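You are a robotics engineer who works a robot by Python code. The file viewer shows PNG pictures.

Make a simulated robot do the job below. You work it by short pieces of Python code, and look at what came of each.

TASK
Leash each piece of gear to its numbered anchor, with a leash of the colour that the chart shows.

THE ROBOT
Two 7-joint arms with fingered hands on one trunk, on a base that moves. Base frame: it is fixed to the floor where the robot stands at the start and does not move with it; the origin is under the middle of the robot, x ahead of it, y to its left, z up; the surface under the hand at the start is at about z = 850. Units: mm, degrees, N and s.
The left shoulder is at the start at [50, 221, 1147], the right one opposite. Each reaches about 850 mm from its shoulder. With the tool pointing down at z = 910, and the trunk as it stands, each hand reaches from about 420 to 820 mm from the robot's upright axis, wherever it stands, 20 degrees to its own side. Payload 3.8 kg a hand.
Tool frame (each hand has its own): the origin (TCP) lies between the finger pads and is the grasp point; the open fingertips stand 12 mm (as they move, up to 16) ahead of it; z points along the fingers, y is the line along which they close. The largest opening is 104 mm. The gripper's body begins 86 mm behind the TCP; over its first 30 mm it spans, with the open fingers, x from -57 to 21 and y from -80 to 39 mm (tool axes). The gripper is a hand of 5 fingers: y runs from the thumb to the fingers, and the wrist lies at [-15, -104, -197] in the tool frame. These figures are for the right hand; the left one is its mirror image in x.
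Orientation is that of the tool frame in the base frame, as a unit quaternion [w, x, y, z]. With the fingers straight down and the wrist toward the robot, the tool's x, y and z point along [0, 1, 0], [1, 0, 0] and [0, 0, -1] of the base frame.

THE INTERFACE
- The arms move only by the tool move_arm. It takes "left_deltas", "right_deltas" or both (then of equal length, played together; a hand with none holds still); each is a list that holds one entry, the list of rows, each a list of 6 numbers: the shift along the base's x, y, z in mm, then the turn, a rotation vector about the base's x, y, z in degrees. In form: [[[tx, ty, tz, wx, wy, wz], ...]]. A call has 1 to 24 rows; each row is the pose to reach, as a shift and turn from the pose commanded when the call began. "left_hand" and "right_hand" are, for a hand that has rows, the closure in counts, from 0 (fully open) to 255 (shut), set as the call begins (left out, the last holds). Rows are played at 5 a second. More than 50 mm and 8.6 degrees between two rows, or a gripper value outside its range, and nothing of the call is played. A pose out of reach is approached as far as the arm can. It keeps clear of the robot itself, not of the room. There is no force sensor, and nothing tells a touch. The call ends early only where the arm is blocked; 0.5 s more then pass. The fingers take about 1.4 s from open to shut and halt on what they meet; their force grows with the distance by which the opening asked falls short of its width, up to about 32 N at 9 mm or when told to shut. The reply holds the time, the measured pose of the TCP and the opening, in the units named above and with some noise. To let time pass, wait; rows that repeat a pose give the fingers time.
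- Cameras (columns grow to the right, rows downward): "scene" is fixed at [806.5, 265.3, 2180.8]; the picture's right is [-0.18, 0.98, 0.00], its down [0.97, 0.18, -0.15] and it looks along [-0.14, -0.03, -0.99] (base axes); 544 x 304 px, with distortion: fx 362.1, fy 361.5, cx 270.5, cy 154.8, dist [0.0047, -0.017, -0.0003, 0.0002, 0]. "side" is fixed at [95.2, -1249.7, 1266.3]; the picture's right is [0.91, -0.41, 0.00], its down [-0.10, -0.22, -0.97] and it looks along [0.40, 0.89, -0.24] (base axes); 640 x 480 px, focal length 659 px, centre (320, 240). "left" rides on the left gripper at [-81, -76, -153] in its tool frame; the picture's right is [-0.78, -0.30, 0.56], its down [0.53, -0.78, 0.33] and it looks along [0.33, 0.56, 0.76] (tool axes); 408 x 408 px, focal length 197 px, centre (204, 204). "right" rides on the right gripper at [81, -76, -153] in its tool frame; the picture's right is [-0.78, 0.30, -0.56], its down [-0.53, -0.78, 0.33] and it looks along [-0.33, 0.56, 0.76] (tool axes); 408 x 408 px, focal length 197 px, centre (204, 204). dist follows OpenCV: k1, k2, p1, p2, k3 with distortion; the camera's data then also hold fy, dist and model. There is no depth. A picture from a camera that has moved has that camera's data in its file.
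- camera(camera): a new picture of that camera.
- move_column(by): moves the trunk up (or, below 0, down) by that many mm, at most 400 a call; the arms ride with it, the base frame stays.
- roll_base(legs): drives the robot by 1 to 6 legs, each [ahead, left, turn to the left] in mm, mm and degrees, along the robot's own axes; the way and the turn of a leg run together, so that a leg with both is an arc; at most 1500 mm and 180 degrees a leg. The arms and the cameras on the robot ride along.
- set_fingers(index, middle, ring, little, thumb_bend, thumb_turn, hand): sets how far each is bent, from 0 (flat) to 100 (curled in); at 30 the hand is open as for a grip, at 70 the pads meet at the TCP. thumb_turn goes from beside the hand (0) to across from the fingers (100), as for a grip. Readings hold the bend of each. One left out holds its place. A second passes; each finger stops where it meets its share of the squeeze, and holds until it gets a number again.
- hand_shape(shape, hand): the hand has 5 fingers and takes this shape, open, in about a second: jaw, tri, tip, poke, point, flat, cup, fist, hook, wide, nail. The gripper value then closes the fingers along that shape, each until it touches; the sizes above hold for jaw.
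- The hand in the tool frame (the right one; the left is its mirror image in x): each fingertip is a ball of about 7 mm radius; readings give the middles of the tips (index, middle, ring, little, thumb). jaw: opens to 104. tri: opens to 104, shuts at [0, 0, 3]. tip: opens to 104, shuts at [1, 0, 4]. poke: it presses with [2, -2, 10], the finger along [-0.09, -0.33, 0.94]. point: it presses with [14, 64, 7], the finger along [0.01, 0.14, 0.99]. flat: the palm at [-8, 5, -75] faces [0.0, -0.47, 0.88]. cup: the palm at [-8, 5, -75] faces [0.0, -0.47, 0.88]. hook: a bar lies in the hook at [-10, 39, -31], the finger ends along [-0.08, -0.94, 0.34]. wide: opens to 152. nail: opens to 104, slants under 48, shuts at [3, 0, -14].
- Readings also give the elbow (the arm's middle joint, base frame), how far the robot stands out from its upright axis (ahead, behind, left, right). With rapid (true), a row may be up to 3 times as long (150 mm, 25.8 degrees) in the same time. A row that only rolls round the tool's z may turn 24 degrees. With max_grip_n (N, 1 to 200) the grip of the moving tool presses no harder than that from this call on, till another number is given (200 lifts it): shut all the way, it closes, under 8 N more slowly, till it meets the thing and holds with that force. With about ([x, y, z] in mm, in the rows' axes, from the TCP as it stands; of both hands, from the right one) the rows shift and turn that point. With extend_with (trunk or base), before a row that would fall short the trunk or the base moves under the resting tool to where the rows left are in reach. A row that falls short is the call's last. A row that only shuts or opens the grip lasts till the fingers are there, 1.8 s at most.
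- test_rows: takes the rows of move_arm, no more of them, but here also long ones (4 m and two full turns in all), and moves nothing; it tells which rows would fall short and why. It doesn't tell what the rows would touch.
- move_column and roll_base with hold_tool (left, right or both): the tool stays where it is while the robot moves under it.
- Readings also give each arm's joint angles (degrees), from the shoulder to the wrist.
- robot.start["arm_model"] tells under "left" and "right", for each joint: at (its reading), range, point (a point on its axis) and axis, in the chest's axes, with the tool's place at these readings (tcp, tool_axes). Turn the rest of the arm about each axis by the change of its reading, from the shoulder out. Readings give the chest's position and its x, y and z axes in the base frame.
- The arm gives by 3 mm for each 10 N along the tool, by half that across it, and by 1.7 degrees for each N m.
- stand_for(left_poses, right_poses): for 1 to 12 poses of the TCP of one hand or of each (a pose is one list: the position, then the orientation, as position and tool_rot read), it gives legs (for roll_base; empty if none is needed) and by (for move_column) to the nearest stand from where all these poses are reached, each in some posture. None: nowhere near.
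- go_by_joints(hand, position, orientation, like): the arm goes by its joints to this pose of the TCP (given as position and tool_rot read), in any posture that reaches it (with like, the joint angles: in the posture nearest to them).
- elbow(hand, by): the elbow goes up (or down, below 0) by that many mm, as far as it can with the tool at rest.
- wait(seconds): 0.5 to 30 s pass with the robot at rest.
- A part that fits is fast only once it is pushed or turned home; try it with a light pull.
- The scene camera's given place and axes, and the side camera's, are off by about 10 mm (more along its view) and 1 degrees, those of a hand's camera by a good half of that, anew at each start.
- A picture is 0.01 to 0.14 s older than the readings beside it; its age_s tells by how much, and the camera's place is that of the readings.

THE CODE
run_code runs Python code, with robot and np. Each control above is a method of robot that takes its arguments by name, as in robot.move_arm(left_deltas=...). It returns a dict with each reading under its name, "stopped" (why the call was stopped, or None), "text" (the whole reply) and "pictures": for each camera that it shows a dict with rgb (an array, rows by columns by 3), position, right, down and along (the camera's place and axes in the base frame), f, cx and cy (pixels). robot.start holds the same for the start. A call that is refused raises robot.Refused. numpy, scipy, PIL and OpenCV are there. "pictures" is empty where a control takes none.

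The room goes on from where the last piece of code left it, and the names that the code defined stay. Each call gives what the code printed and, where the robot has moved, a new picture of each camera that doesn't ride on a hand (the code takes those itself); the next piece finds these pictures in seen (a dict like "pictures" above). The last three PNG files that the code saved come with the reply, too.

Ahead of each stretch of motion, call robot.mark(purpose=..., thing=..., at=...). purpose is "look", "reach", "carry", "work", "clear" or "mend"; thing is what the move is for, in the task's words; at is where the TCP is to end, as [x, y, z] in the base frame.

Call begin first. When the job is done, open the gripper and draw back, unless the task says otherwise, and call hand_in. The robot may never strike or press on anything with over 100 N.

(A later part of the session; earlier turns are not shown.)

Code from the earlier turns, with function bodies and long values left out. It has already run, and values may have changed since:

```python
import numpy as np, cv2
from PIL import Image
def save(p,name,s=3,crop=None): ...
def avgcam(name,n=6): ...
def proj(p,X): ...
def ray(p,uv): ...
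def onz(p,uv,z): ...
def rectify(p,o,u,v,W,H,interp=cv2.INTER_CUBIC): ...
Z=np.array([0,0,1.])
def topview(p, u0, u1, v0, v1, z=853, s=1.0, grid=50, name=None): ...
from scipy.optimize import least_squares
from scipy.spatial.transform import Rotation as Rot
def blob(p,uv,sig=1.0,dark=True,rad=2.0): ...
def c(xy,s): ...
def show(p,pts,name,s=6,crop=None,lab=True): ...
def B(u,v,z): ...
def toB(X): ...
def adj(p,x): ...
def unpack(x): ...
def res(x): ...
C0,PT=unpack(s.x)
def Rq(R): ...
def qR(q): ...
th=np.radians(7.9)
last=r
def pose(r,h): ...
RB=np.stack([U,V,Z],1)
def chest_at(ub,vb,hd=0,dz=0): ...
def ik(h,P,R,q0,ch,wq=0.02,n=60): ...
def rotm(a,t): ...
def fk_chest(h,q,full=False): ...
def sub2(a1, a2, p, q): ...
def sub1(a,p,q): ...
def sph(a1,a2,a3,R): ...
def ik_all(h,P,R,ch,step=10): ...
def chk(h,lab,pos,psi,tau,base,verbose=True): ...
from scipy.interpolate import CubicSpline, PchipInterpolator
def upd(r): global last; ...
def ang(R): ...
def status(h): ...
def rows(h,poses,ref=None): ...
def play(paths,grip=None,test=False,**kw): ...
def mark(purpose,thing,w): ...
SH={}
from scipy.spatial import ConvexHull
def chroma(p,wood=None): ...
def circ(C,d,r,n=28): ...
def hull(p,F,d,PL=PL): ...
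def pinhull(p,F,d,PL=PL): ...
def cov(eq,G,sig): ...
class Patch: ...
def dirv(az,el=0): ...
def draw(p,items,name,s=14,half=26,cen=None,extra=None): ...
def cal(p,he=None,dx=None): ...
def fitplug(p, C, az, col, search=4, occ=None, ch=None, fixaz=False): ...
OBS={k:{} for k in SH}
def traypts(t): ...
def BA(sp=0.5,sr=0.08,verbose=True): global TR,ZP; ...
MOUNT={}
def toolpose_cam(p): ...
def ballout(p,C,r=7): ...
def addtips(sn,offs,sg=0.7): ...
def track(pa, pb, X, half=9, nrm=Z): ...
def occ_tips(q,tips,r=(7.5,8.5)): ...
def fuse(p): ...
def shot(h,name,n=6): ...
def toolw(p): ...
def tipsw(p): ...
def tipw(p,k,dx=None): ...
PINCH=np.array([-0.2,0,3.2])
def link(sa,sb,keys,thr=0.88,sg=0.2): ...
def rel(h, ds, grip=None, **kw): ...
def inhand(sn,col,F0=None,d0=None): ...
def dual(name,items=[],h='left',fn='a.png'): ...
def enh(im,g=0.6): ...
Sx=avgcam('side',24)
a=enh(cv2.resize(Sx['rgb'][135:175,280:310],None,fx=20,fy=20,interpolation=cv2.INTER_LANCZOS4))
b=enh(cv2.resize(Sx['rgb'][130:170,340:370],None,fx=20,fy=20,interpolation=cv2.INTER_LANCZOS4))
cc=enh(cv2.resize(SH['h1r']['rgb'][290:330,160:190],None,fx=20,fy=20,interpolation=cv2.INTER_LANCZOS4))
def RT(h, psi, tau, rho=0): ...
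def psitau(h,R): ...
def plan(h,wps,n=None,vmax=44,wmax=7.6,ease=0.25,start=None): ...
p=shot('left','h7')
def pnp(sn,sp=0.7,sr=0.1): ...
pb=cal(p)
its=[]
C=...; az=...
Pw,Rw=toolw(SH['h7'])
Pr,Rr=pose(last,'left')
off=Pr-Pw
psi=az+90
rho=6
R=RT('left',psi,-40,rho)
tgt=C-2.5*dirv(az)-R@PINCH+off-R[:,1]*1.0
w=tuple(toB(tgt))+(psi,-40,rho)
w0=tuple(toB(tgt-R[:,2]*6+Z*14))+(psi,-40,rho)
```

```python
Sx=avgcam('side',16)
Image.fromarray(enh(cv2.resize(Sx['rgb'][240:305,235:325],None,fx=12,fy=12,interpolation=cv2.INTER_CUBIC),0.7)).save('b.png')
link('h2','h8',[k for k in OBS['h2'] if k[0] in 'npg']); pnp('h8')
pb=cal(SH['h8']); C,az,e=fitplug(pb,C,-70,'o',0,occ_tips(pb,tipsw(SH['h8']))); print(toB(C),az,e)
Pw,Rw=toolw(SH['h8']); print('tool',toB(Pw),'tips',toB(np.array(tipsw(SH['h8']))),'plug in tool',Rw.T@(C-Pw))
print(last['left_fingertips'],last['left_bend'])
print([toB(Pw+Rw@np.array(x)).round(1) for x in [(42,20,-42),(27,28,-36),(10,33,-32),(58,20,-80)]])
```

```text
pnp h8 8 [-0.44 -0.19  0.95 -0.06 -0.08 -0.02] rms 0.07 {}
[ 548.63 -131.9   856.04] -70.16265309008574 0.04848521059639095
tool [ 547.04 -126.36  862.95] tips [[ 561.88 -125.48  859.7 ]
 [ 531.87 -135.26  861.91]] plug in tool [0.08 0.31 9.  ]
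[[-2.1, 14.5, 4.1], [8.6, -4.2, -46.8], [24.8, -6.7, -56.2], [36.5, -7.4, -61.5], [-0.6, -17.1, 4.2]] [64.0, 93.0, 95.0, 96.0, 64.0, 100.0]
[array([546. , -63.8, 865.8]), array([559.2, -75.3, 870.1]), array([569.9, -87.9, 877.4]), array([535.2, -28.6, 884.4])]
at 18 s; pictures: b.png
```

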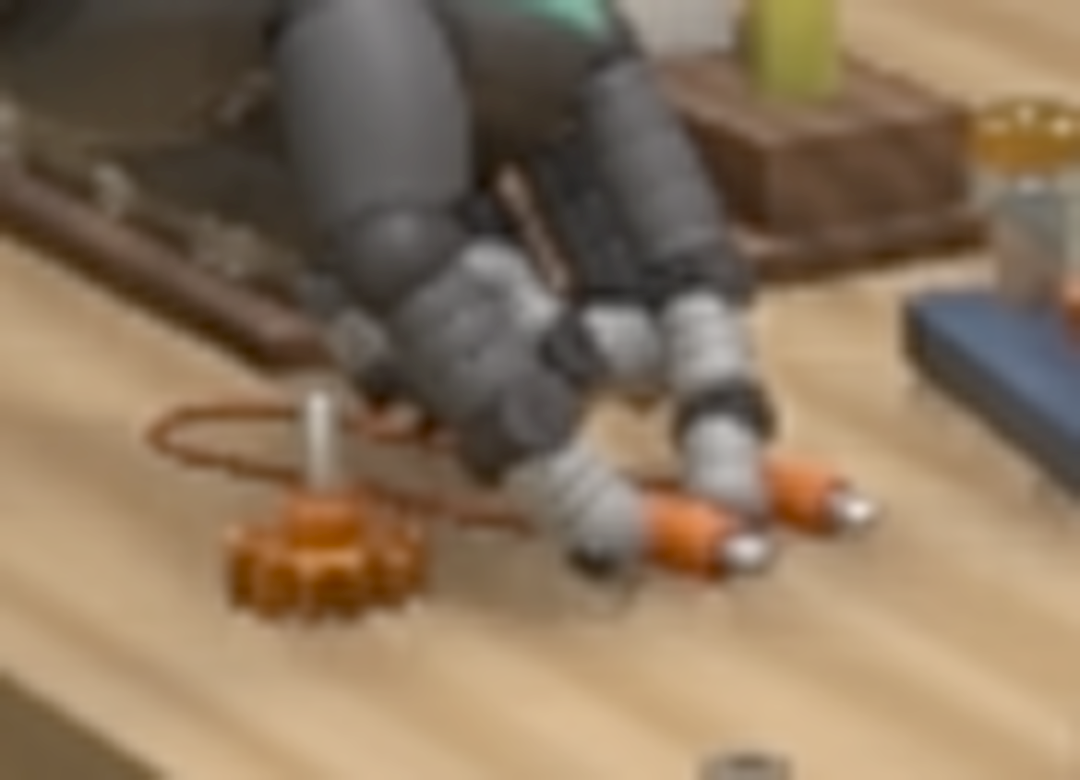

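```python
Sc=cal(dict(Sx,hand='side')); P,R=pose(last,'right')
ims=[]
for xx in (-40,0):
    sc=7; im=rectify(Sc,P+R@np.array([xx,-40,-100]),R[:,1]/sc,R[:,2]/sc,115*sc,120*sc)
    im=enh(im,0.55)
    for y in range(-40,76,10):
        for z in range(-100,21,10): cv2.circle(im,((y+40)*sc,(z+100)*sc),1,(255,255,0),-1)
        cv2.putText(im,str(y),((y+40)*sc-10,12),0,.4,(255,255,0),1)
    for z in range(-100,21,10): cv2.putText(im,str(z),(0,(z+100)*sc),0,.4,(255,255,0),1)
    for t in last['right_fingertips']:
        if abs(t[0]-xx)<8: cv2.circle(im,(int((t[1]+40)*sc),int((t[2]+100)*sc)),7*sc,(255,0,0),1)
    ims.append(im)
Image.fromarray(np.hstack(ims)).save('a.png'); print(last['right_fingertips'], R.T@(P-Sc['position'])/np.linalg.norm(P-Sc['position']))
Pw,Rw=toolw(SH['h8'])
ex=[ballout(Sc,Pw+Rw@np.array(t)) for t in last['left_fingertips']]
im=draw(dict(Sc,rgb=enh(Sc['rgb'],0.55)),[(C+9*dirv(az),dirv(az))],'b.png',16,32,np.array([283,272]),ex)
```

```text
[[1.1, 57.4, 2.2], [-8.9, -2.6, -46.8], [-25.0, -6.7, -54.8], [-36.5, -7.7, -62.0], [-0.2, -59.7, 2.7]] [0.79 0.6  0.12]
at 18 s; pictures: a.png, b.png
```

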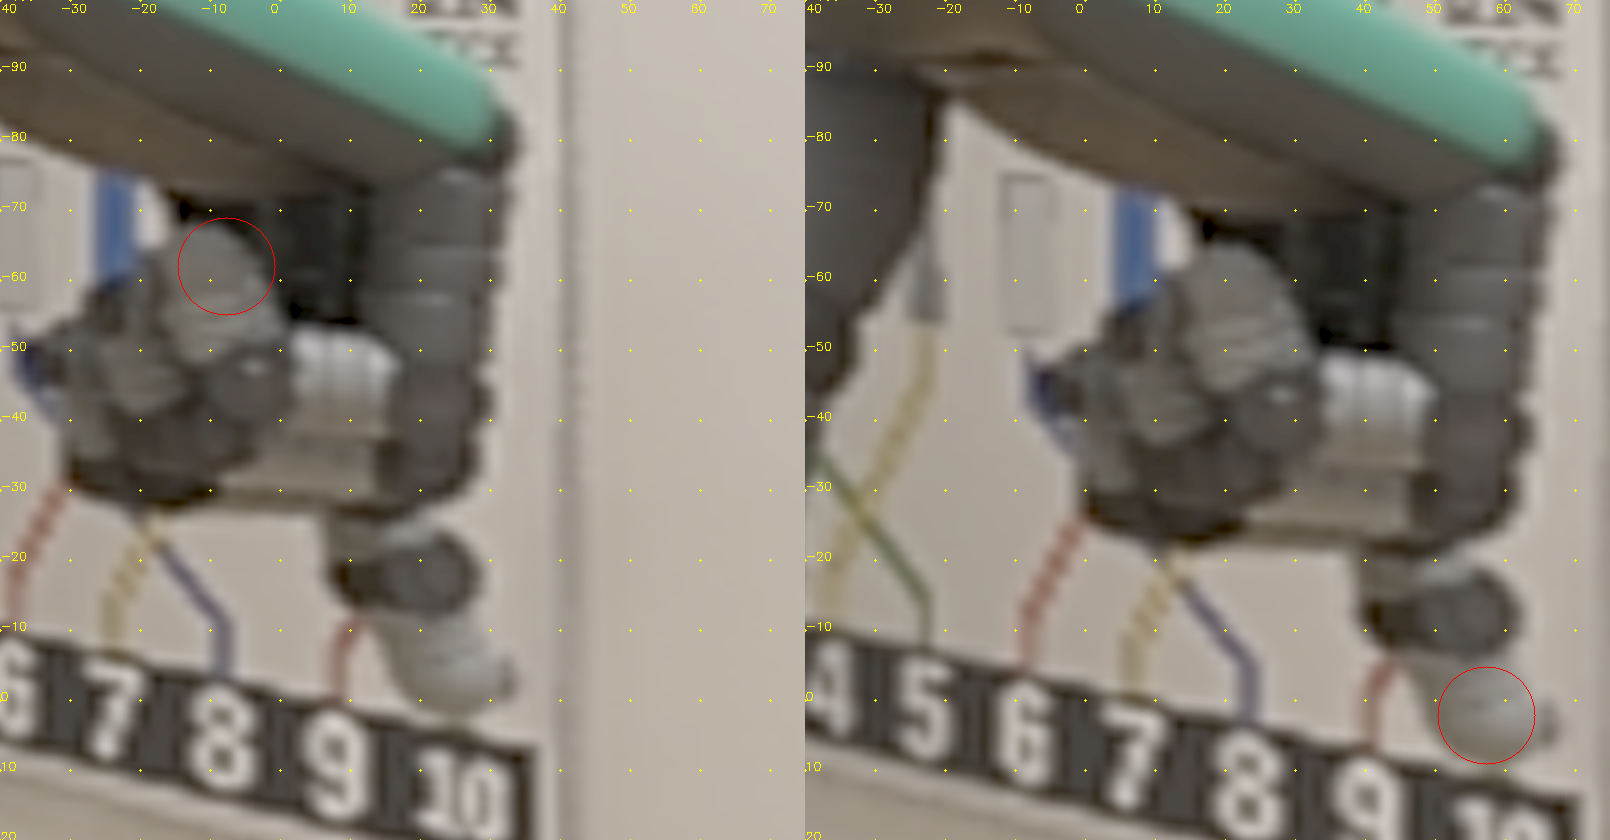

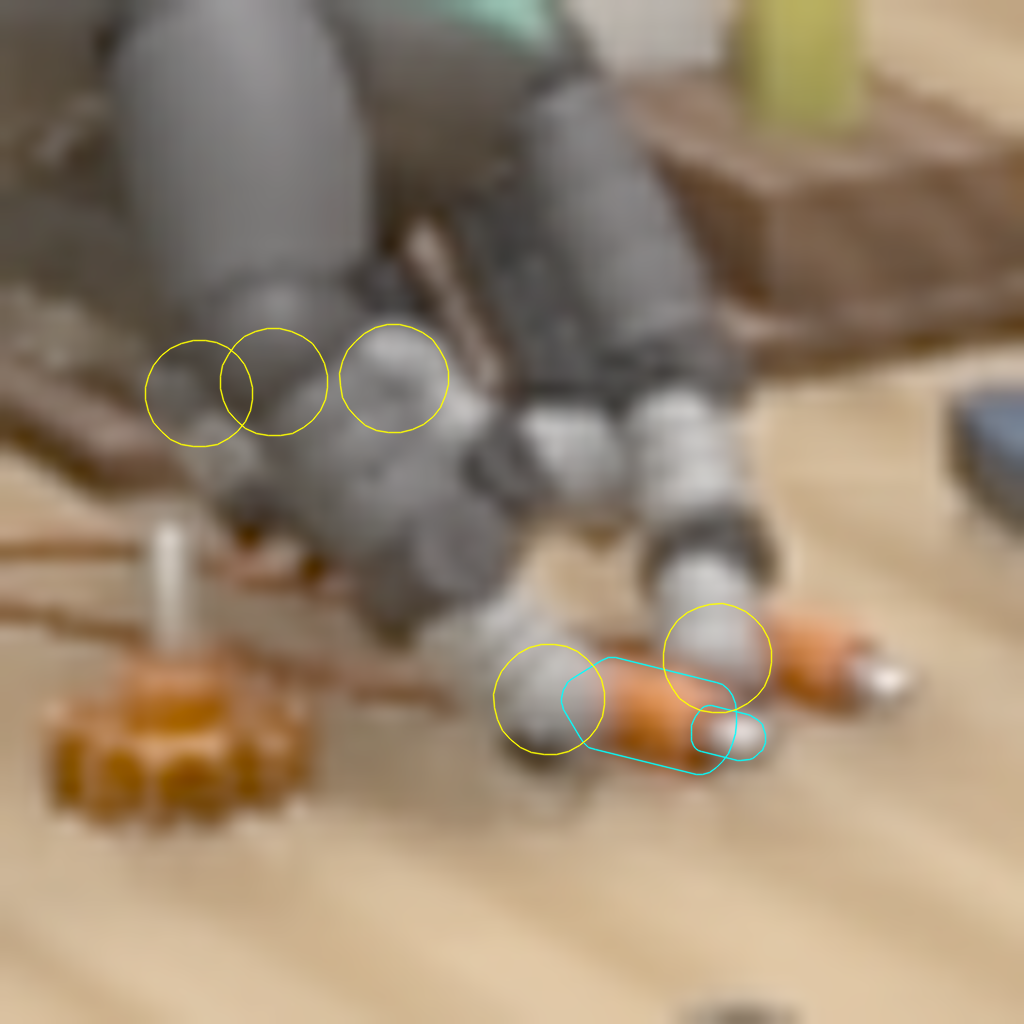

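```python
ax=RB.T@RT('left',psi,0)[:,0]
rel('left',[np.r_[0,0,-0.5,-5*ax]]*2); status('left')
rel('left',[(0,0,0)],grip=255,max_grip_n=4); status('left')
dual('h9');
```

```text
left t 18.8 pos [ 545.3 -126.9  862.1] psi,tau,roll [ 20.1 -40.    1. ] w 15.0 tips [0.2, 15.5, 3.8] [-2.3, -17.8, 2.9] el [284. 271. 944.] q [ 49.  22. -60. 104.   6. -72. 108.]
left t 19.5 pos [ 545.9 -126.6  861.9] psi,tau,roll [ 20.1 -40.1   1.1] w 8.6 tips [-0.8, 10.9, 4.9] [0.1, -13.5, 3.1] el [284. 271. 944.] q [ 49.  22. -60. 104.   6. -72. 108.]
at 19 s; pictures: scene, side, a.png
```

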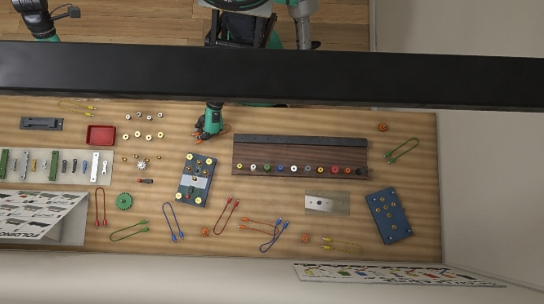

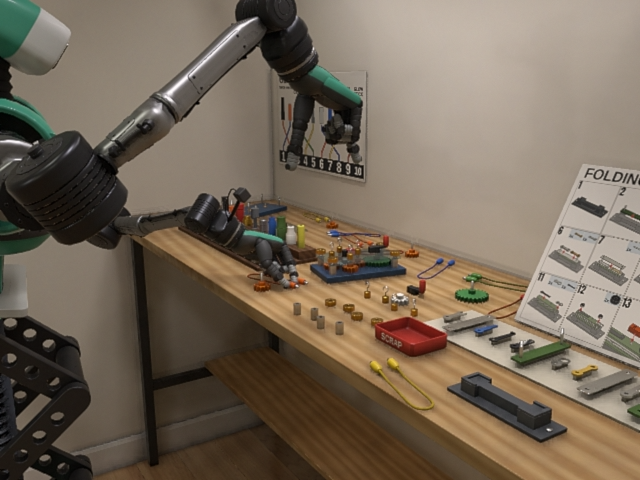

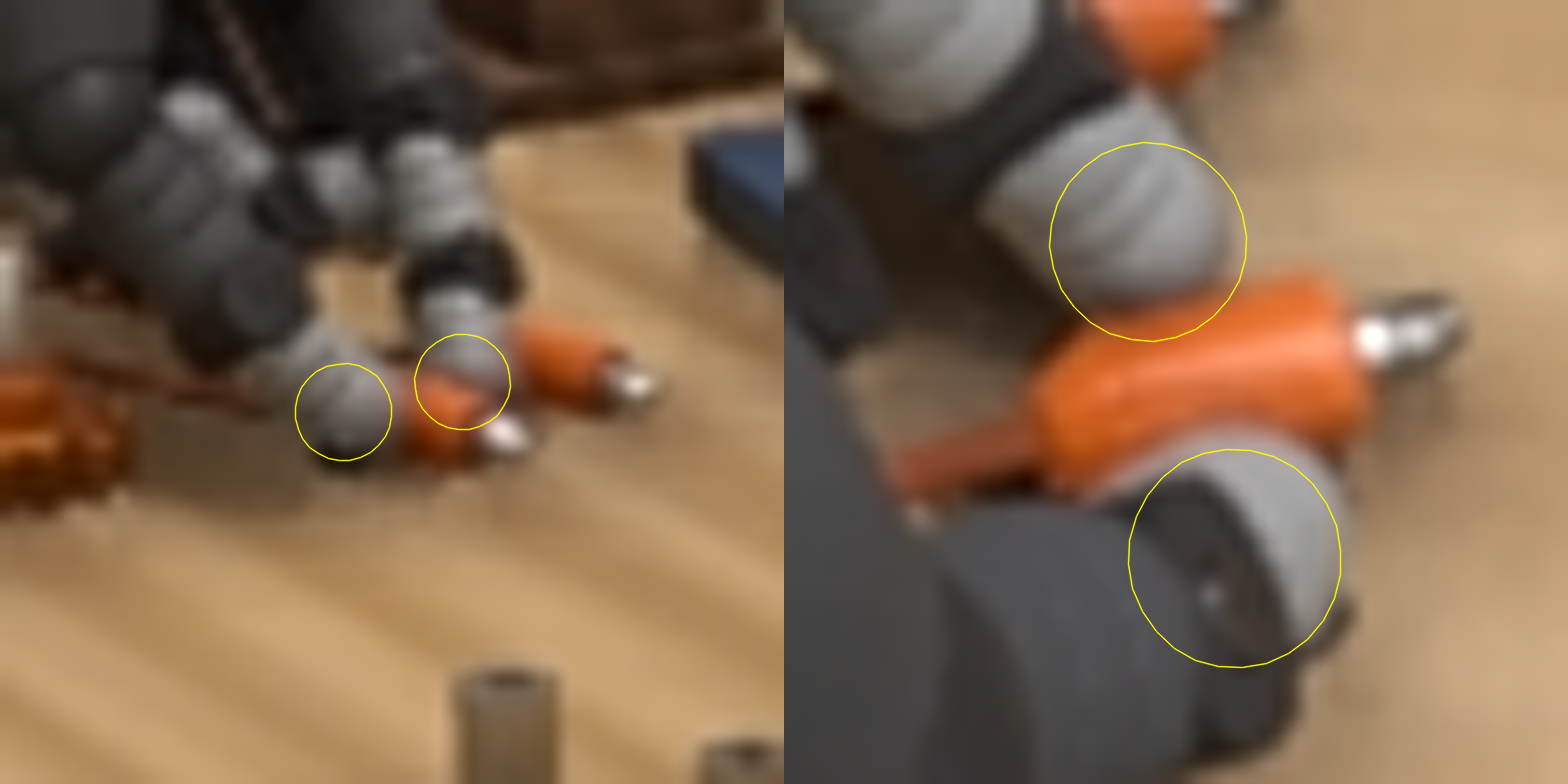

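```python
mark('carry','orange leash',(562,428,895))
rel('left',[(0,0,5),(0,0,12),(0,0,20),(0,0,28)]); status('left')
dual('h10');
```

```text
left t 20.8 pos [ 545.3 -127.8  888.2] psi,tau,roll [ 20.1 -39.8   1.2] w 0.0 tips [-0.8, 5.2, 4.0] [0.1, -8.9, 2.9] el [290. 264. 953.] q [ 50.  21. -58. 106.   9. -75. 106.]
at 21 s; pictures: scene, side, a.png
```

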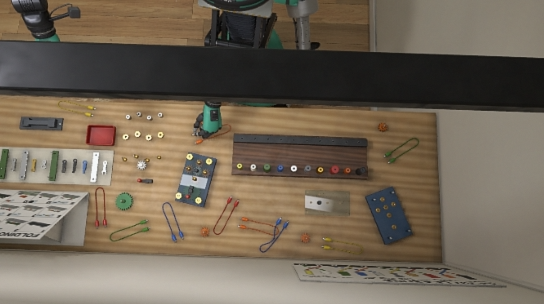

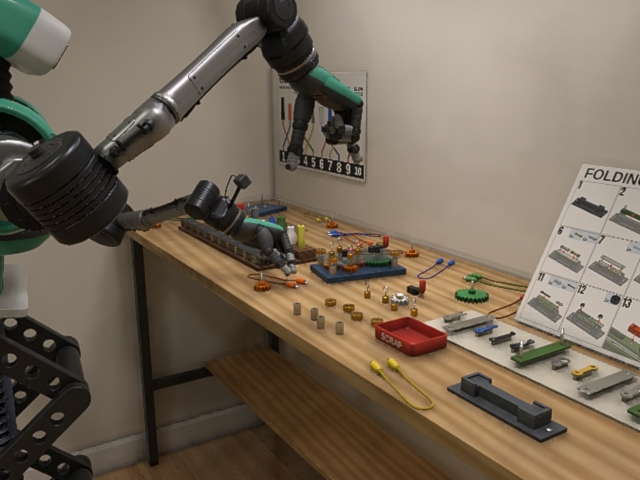

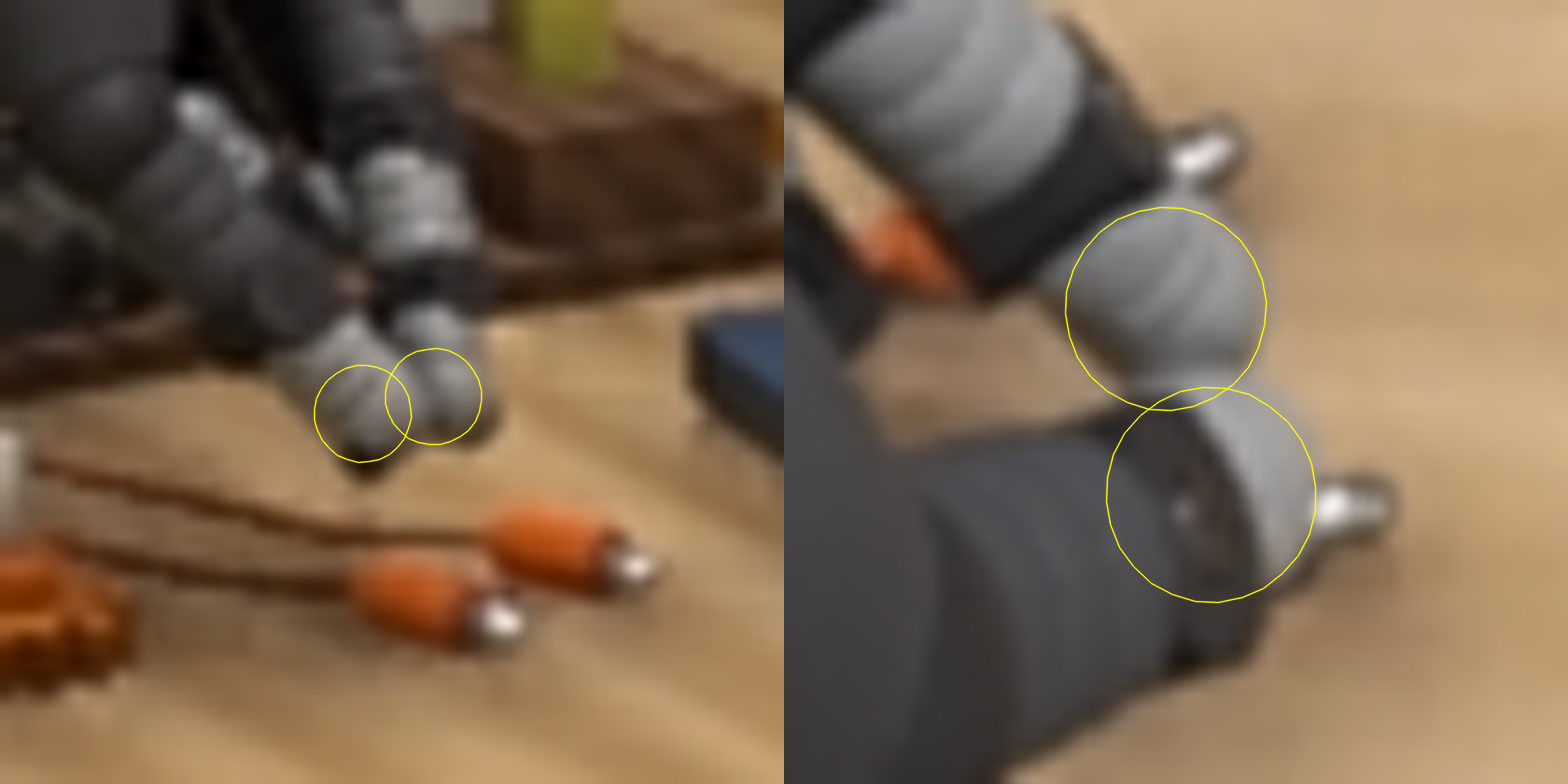

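```python
mark('mend','orange leash',(548,-127,863))
upd(robot.hand_shape(shape='nail',hand='left')); status('left')
p=shot('left','h11'); link('h2','h11',[k for k in OBS['h2'] if k[0] in 'npg']); pnp('h11'); pb=cal(p); its=[]; Cs={}
for k in('oA1','oA2'):
    C,az,e=fitplug(pb,PT[k],-70,'o',4); print(k,toB(C),az,e); its.append((C+9*dirv(az),dirv(az))); Cs[k]=(C,az)
draw(pb,its,'a.png',14,35); print(last['left_fingertips'])
```

```text
left t 21.7 pos [ 545.4 -127.7  887.9] psi,tau,roll [ 20.1 -39.8   1.2] w 95.5 tips [-0.3, 55.1, 2.6] [-0.9, -57.0, 1.8] el [290. 264. 953.] q [ 50.  21. -58. 106.   9. -75. 106.]
pnp h11 10 [ 0.92 -0.69 -0.13  0.03 -0.05 -0.07] rms 0.06 {}
oA1 [ 576.28 -121.19  856.04] -67.65675227074898 0.03915717698762921
oA2 [ 547.12 -132.55  856.04] -74.69854603538917 0.04436267701151684
[[-0.3, 55.1, 2.6], [8.4, -4.0, -45.8], [24.8, -6.7, -56.2], [36.5, -7.4, -61.5], [-0.9, -57.0, 1.8]]
at 22 s; pictures: scene, side, a.png
```

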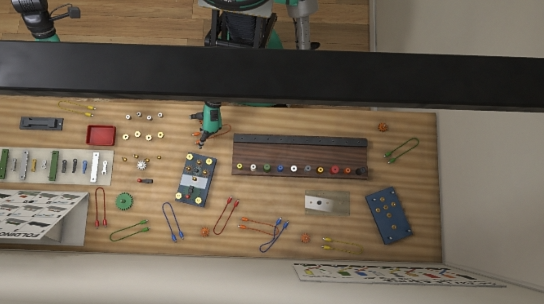

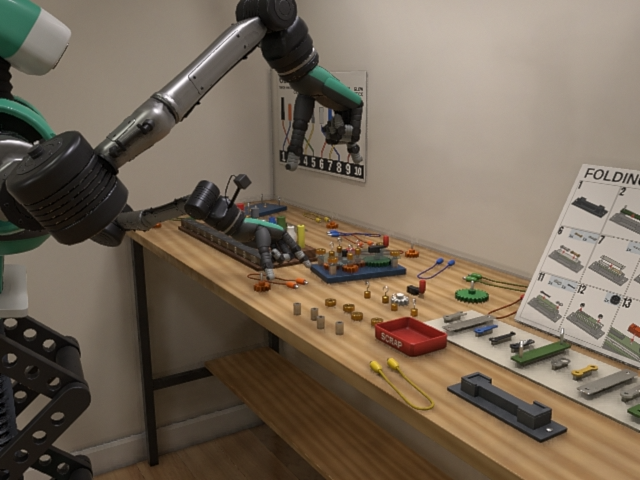

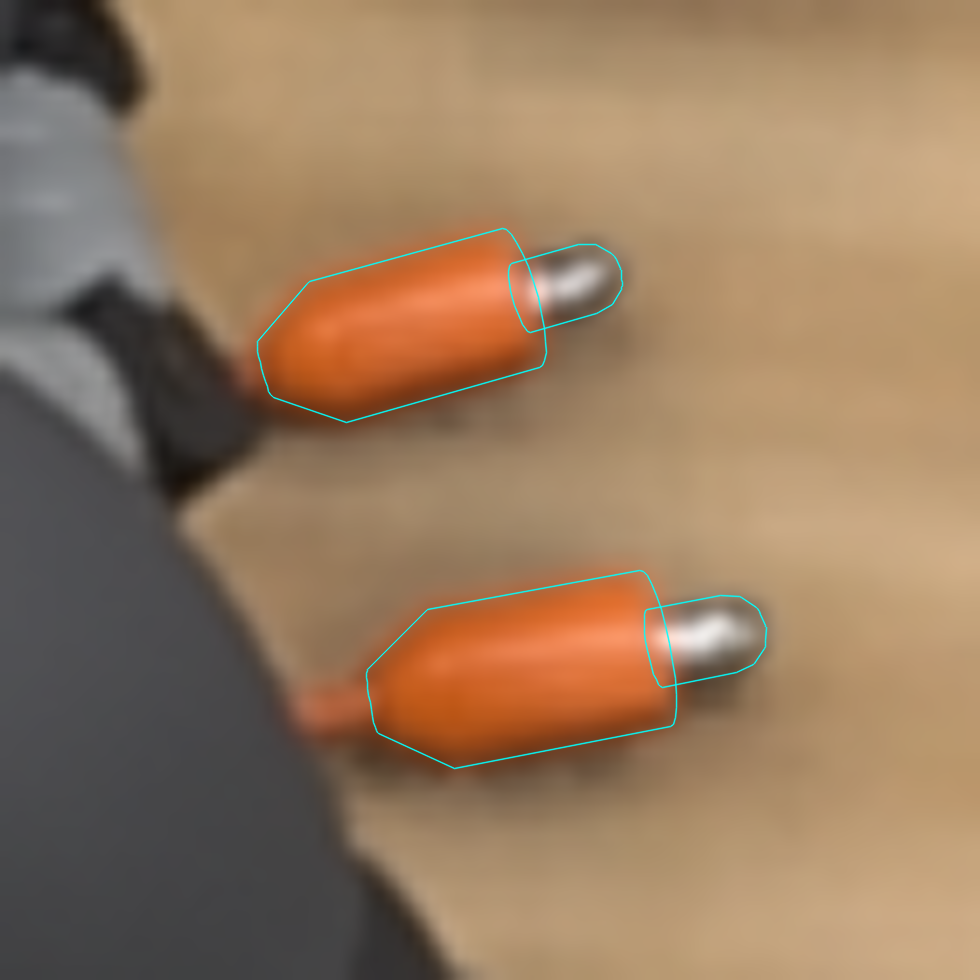

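```python
Pw,Rw=toolw(SH['h11']); Pr,Rr=pose(last,'left'); off=Pr-Pw
C1,az1=Cs['oA1']; C2,az2=Cs['oA2']; psi=az1+90
R=RT('left',psi,0); y=R[:,1]; TI=np.array([-0.3,56,3])
mid=(C1+C2)/2-2*dirv(az1); mid[2]=859.3
T0=mid-R@TI+off; T1=T0+y*23
W=lambda T,ps,ta,ro=0: tuple(toB(T))+(ps,ta,ro)
mark('work','orange leash, far plug aside',W(T1,psi,0))
pa=plan('left',[W(T0+Z*16-y*2,psi,0),W(T0,psi,0)],n=9)
pb_=plan('left',[W(T1,psi,0)],n=4,start=pa[-1])
play({'left':pa+pb_}); status('left')
psi2=az2+90; R2=RT('left',psi2,-25); NP=np.array([-2.2,-0.8,-14.4])
G=C2-2.5*dirv(az2); G[2]=859.5; T2=G-R2@NP+off
mark('reach','orange leash',W(T2,psi2,-25))
play({'left':plan('left',[W(T1+Z*12-y*3,psi,-3),W(T2+Z*27,psi2,-22)],n=8)},grip={'left':200},max_grip_n=200); status('left')
dual('h12');
```

```text
left t 25.0 pos [ 532.  -137.   863.1] psi,tau,roll [22.1 -0.   0.3] w 97.9 tips [0.0, 58.0, 3.2] [-0.4, -59.2, 2.1] el [ 330.  149. 1006.] q [  68.   -0.  -68.   79.   17. -105.   90.]
left t 27.2 pos [ 545.9 -132.5  872.4] psi,tau,roll [ 15.2 -21.9   0.1] w 23.3 tips [-3.5, 17.7, -13.5] [-1.1, -19.2, -14.4] el [317. 228. 970.] q [ 59.  14. -63.  97.  15. -86.  93.]
at 27 s; pictures: scene, side, a.png
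```

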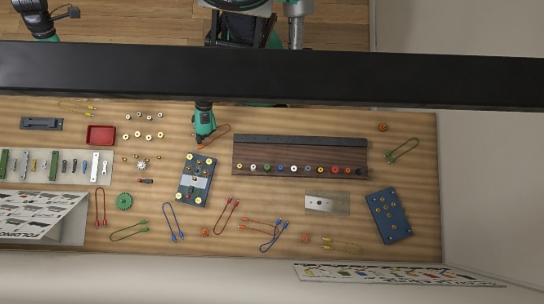

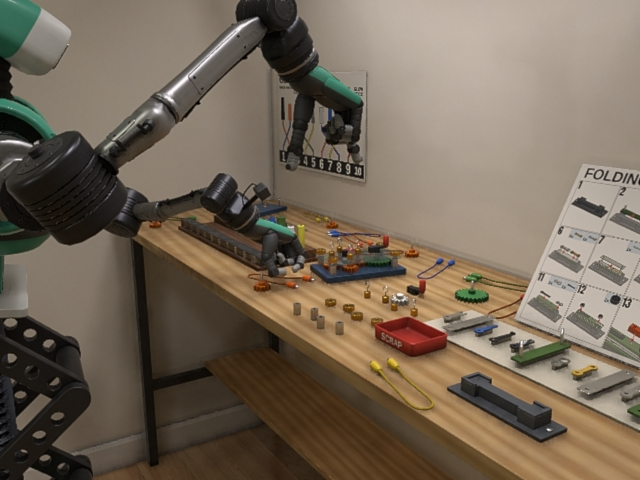

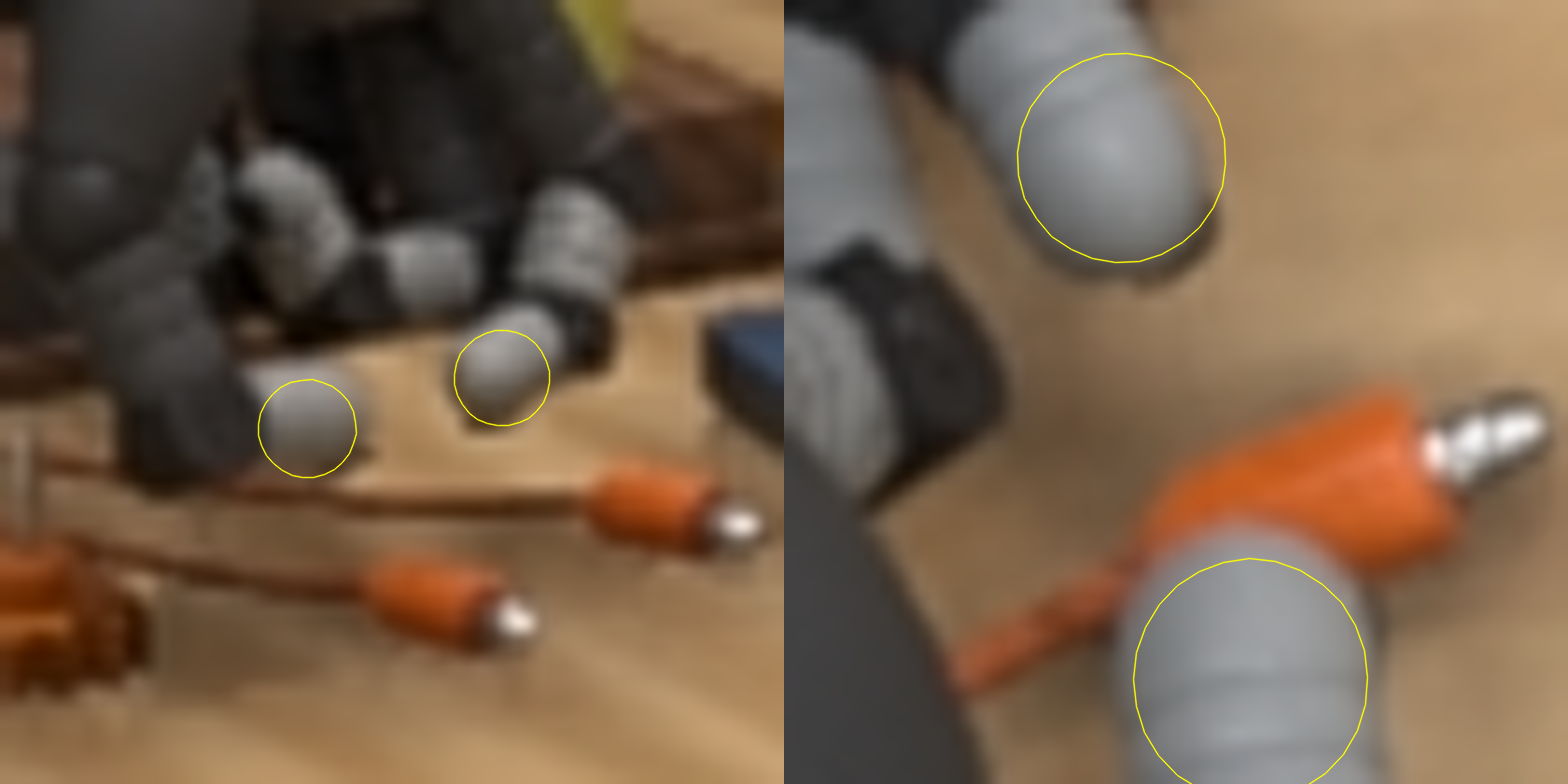

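```python
def occ_caps(p,q,grow=1.0):
    # fingertip links of the nail shape as seen by the hand camera
    P,R=toolw(p); h=p['hand']; ft=p['read'][h+'_fingertips']; sx=1 if h=='right' else -1
    out=[]
    for t,dv,r in((ft[0],(0,17,-8),7),(ft[4],(0,-22,0),8.8)):
        A=P+R@np.array(t); A2=P+R@(np.array(t)+dv)
        out.append(ConvexHull(np.vstack([ballout(q,A,r),ballout(q,A2,r)])).equations)
    return lambda g: np.any([(g@e[:,:2].T+e[:,2]).max(-1)<grow for e in out],0)
link('h2','h12',[k for k in OBS['h2'] if k[0] in 'npg'],0.8); pnp('h12'); pb=cal(SH['h12'])
C,az,e=fitplug(pb,C2,az2,'o',0,occ_caps(SH['h12'],pb)); print(toB(C),az,e)
draw(pb,[(C+9*dirv(az),dirv(az))],'b.png',14,25)
Pw,Rw=toolw(SH['h12']); Pr,Rr=pose(last,'left'); off=Pr-Pw
psi2=az+90; R2=RT('left',psi2,-25); NP=np.array([-2.0,-0.3,-14.2])
G=C-2.5*dirv(az); G[2]=858.0; T2=G-R2@NP+off; print(toB(T2))
if abs(az-az2)<8:
    play({'left':plan('left',[W(T2+Z*12,psi2,-25),W(T2,psi2,-25)],n=6)}); status('left')
    dual('h13');
```

```text
pnp h12 7 [ 0.49  0.25 -0.21 -0.02  0.04 -0.03] rms 0.23 {}
[ 547.4  -132.24  856.04] -75.35018382835827 0.050399006966267694
[ 548.36 -133.69  844.88]
left t 28.9 pos [ 549.3 -133.3  844.8] psi,tau,roll [ 14.8 -25.   -0.1] w 23.3 tips [-1.2, 18.5, -14.9] [-1.1, -19.2, -14.4] el [306. 240. 962.] q [ 56.  16. -64.  96.  13. -79.  96.]
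at 29 s; pictures: scene, side, b.png, a.png
```

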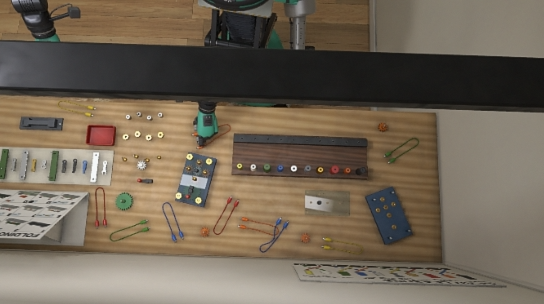

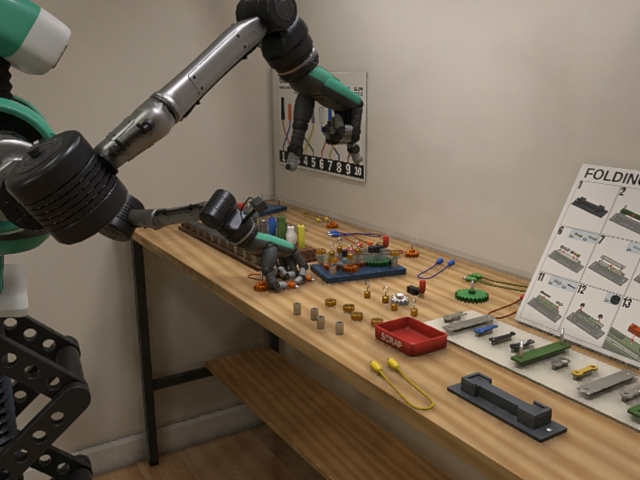

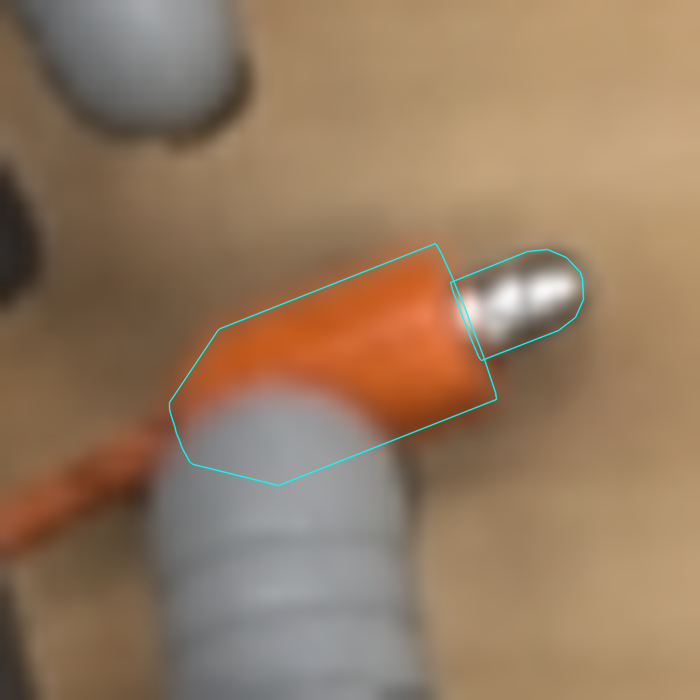

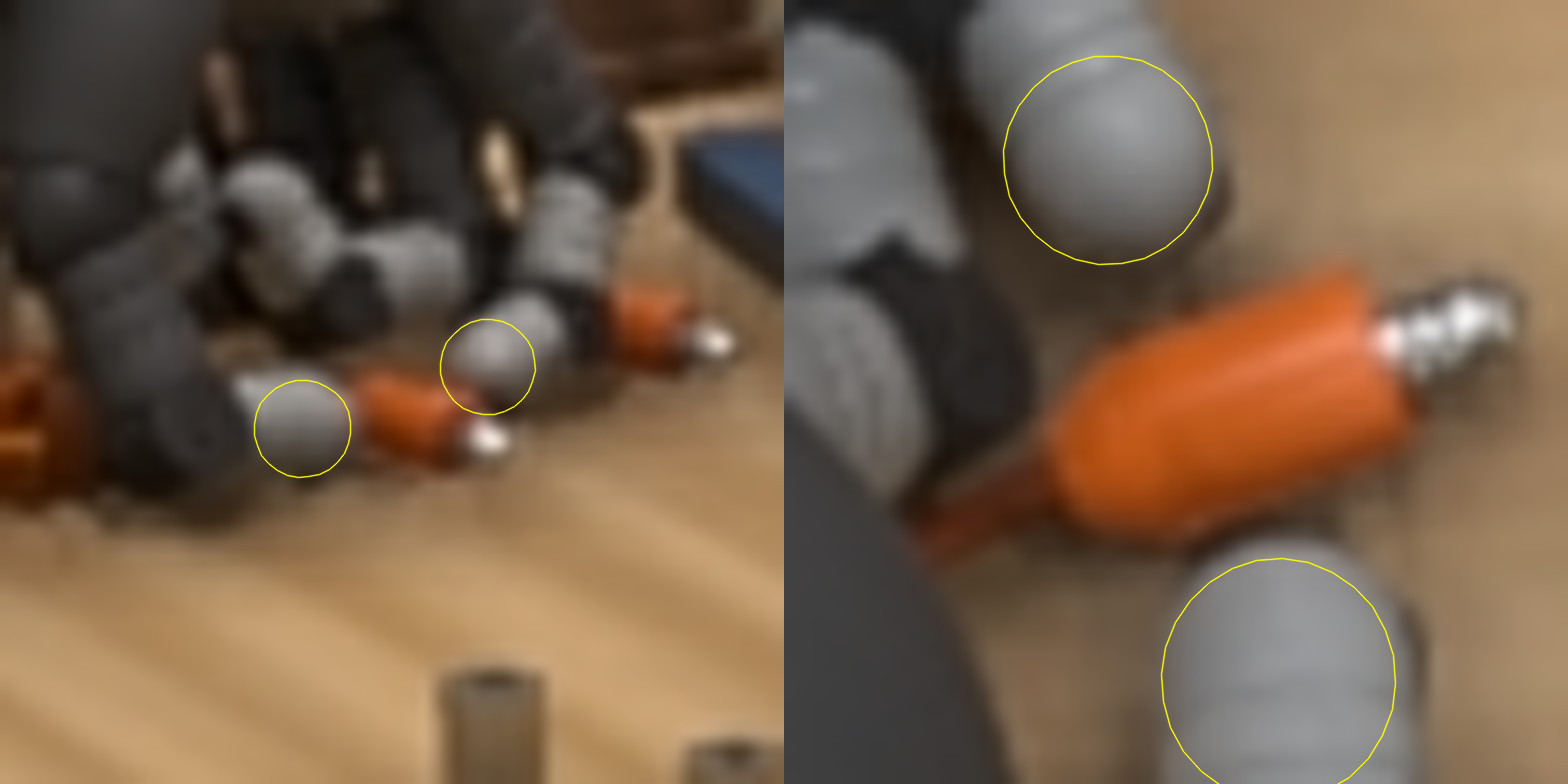

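```python
rel('left',[(0,0,0)],grip=255,max_grip_n=5); status('left')
dual('h14',fn='a.png')
mark('carry','orange leash',(562,428,895))
rel('left',[(0,0,5),(0,0,12),(0,0,20),(0,0,28)]); status('left')
dual('h15',fn='b.png');
```

```text
left t 30.2 pos [ 549.4 -133.5  844.8] psi,tau,roll [ 14.8 -25.   -0.1] w 8.7 tips [-3.9, 10.1, -14.0] [-2.9, -12.7, -15.2] el [306. 240. 962.] q [ 56.  16. -64.  96.  13. -79.  96.]
left t 31.4 pos [ 548.8 -134.8  872.7] psi,tau,roll [ 14.8 -25.   -0.1] w 6.6 tips [-3.2, 9.6, -13.1] [-1.7, -13.0, -15.8] el [313. 235. 968.] q [ 58.  16. -62.  98.  15. -83.  94.]
at 31 s; pictures: scene, side, a.png, b.png
```

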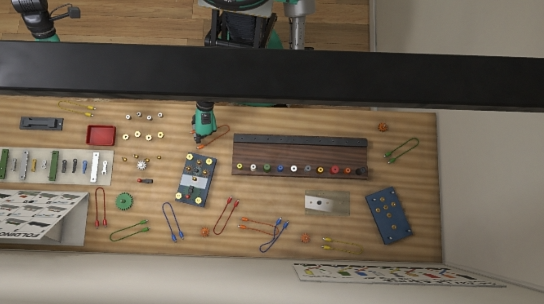

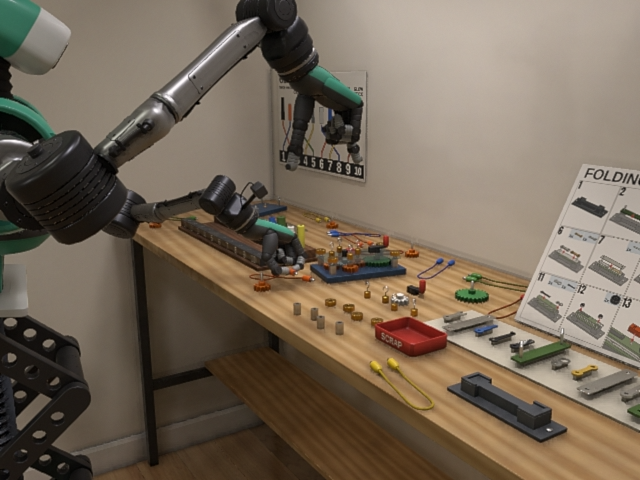

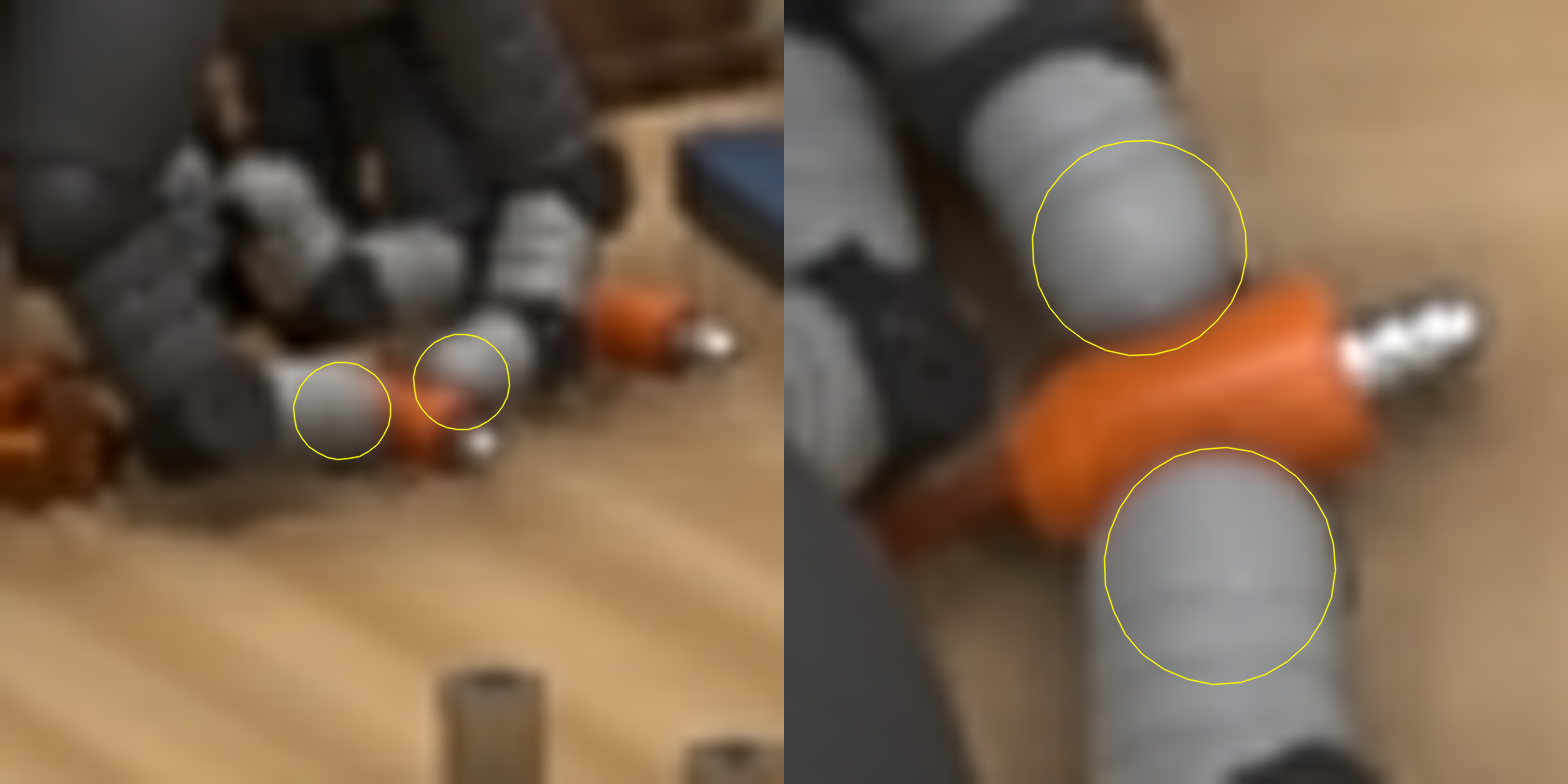

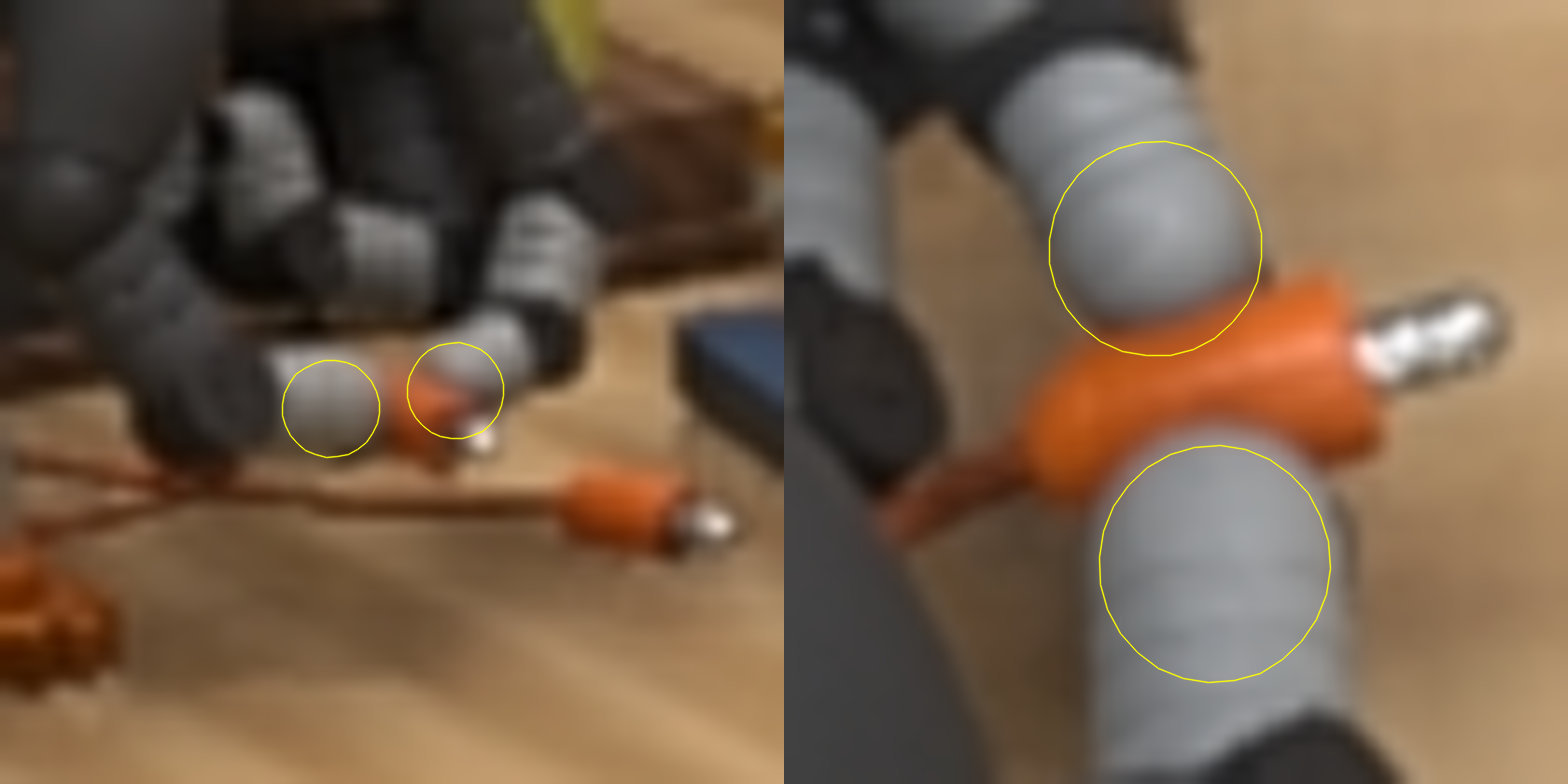

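```python
def toolcam(p):
    # the calibrated hand camera in its own tool frame
    t,M=MOUNT[p['hand']]; q=dict(p); q['position']=t; q['right'],q['down'],q['along']=M.T
    return cal(q,dx=np.zeros(6))
def dtool(h,al,be):
    sx=1 if h=='right' else -1; a,b=np.radians([al,be])
    return np.array([sx*np.sin(a)*np.cos(b),np.sin(b),np.cos(a)*np.cos(b)])
def occ_tool(p,q,grow=1.0,index=False):
    ft=p['read'][p['hand']+'_fingertips']; out=[]
    for t,dv,r in[(ft[4],(0,-22,0),8.6)]+([(ft[0],(0,17,-8),6.5)] if index else []):
        A=np.array(t,float); out.append(ConvexHull(np.vstack([ballout(q,A,r),ballout(q,A+dv,r)])).equations)
    return lambda g: np.any([(g@e[:,:2].T+e[:,2]).max(-1)<grow for e in out],0)
def inhand(sn,x0,sg=(9,0.7,9,30,3),name=None,grow=1.5):
    # x: middle of the cylinder part in the tool frame, alpha, beta
    p=SH[sn]; h=p['hand']; q=toolcam(p); ch=chroma(p); x=np.array(x0,float); occ=occ_tool(p,q,grow)
    for it in range(2):
        pa=Patch(q,x[:3]+9*dtool(h,*x[3:]),dtool(h,*x[3:]),occ,pad=2.5,ch=ch)
        o=least_squares(lambda y: np.r_[pa.res(y[:3]+9*dtool(h,*y[3:]),dtool(h,*y[3:]))/0.1,(y-x0)/np.array(sg)],x,jac='3-point',x_scale=[1,1,1,3,3],max_nfev=30); x=o.x
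    d=dtool(h,*x[3:]); tip=x[:3]+15*d
    print(sn,'C',x[:3].round(1),'al,be',x[3:].round(1),'ball',tip.round(1),'uv',proj(q,tip).round(2),proj(q,x[:3]).round(2),'rms %.3f'%(0.1*np.sqrt(np.mean(o.fun[:-5]**2))),'w',p['read'][h+'_grip_width'])
    im=draw(q,[(x[:3]+9*d,d)],name,14,24); return x,im
link('h2','h14',[k for k in OBS['h2'] if k[0] in 'npg'],0.8); pnp('h14'); pb=cal(SH['h14'])
C,az,e=fitplug(pb,C,az,'o',0,occ_caps(SH['h14'],pb)); Pw,Rw=toolw(SH['h14']); Ct=Rw.T@(C-Pw); dt=Rw.T@dirv(az); print(toB(C),az,e,Ct,dt,toB(np.array(tipsw(SH['h14']))))
x0=np.r_[Ct,np.degrees(np.arctan2(-dt[0],dt[2])),np.degrees(np.arcsin(dt[1]))]
x14,i1=inhand('h14',x0); x15,i2=inhand('h15',x0)
upd(robot.wait(seconds=4)); status('left'); dual('h16',fn='b.png'); x16,i3=inhand('h16',x0)
Image.fromarray(np.hstack([i1,i2,i3])).save('a.png')
```

```text
pnp h14 4 [-0.2   0.01  0.21 -0.08  0.03 -0.07] rms 0.37 {'n11': [-0.7, -0.5]}
[ 547.08 -133.03  856.04] -76.59015431133824 0.07460071263869156 [ -3.88  -1.25 -10.9 ] [-0.91 -0.02  0.42] [[ 557.72 -128.89  858.87]
 [ 535.31 -133.32  859.5 ]]
h14 C [ -3.8  -1.4 -11.2] al,be [67.8 -2.3] ball [-17.7  -2.   -5.6] uv [217.02 231.04] [201.23 236.72] rms 0.071 w 8.7
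h15 C [-2.8 -0.5 -9.3] al,be [67.4 -5.5] ball [-16.5  -1.9  -3.6] uv [217.11 232.1 ] [201.24 236.84] rms 0.071 w 6.6
left t 35.4 pos [ 549.1 -134.4  872.7] psi,tau,roll [ 14.8 -25.   -0.1] w 6.5 tips [-3.2, 9.6, -13.1] [-3.5, -12.6, -15.6] el [313. 235. 968.] q [ 58.  16. -62.  98.  15. -83.  94.]
h16 C [ -3.5  -1.1 -10. ] al,be [66.8 -3.9] ball [-17.2  -2.1  -4.1] uv [217.46 231.72] [201.59 236.85] rms 0.072 w 6.5
at 35 s; pictures: scene, side, b.png
```

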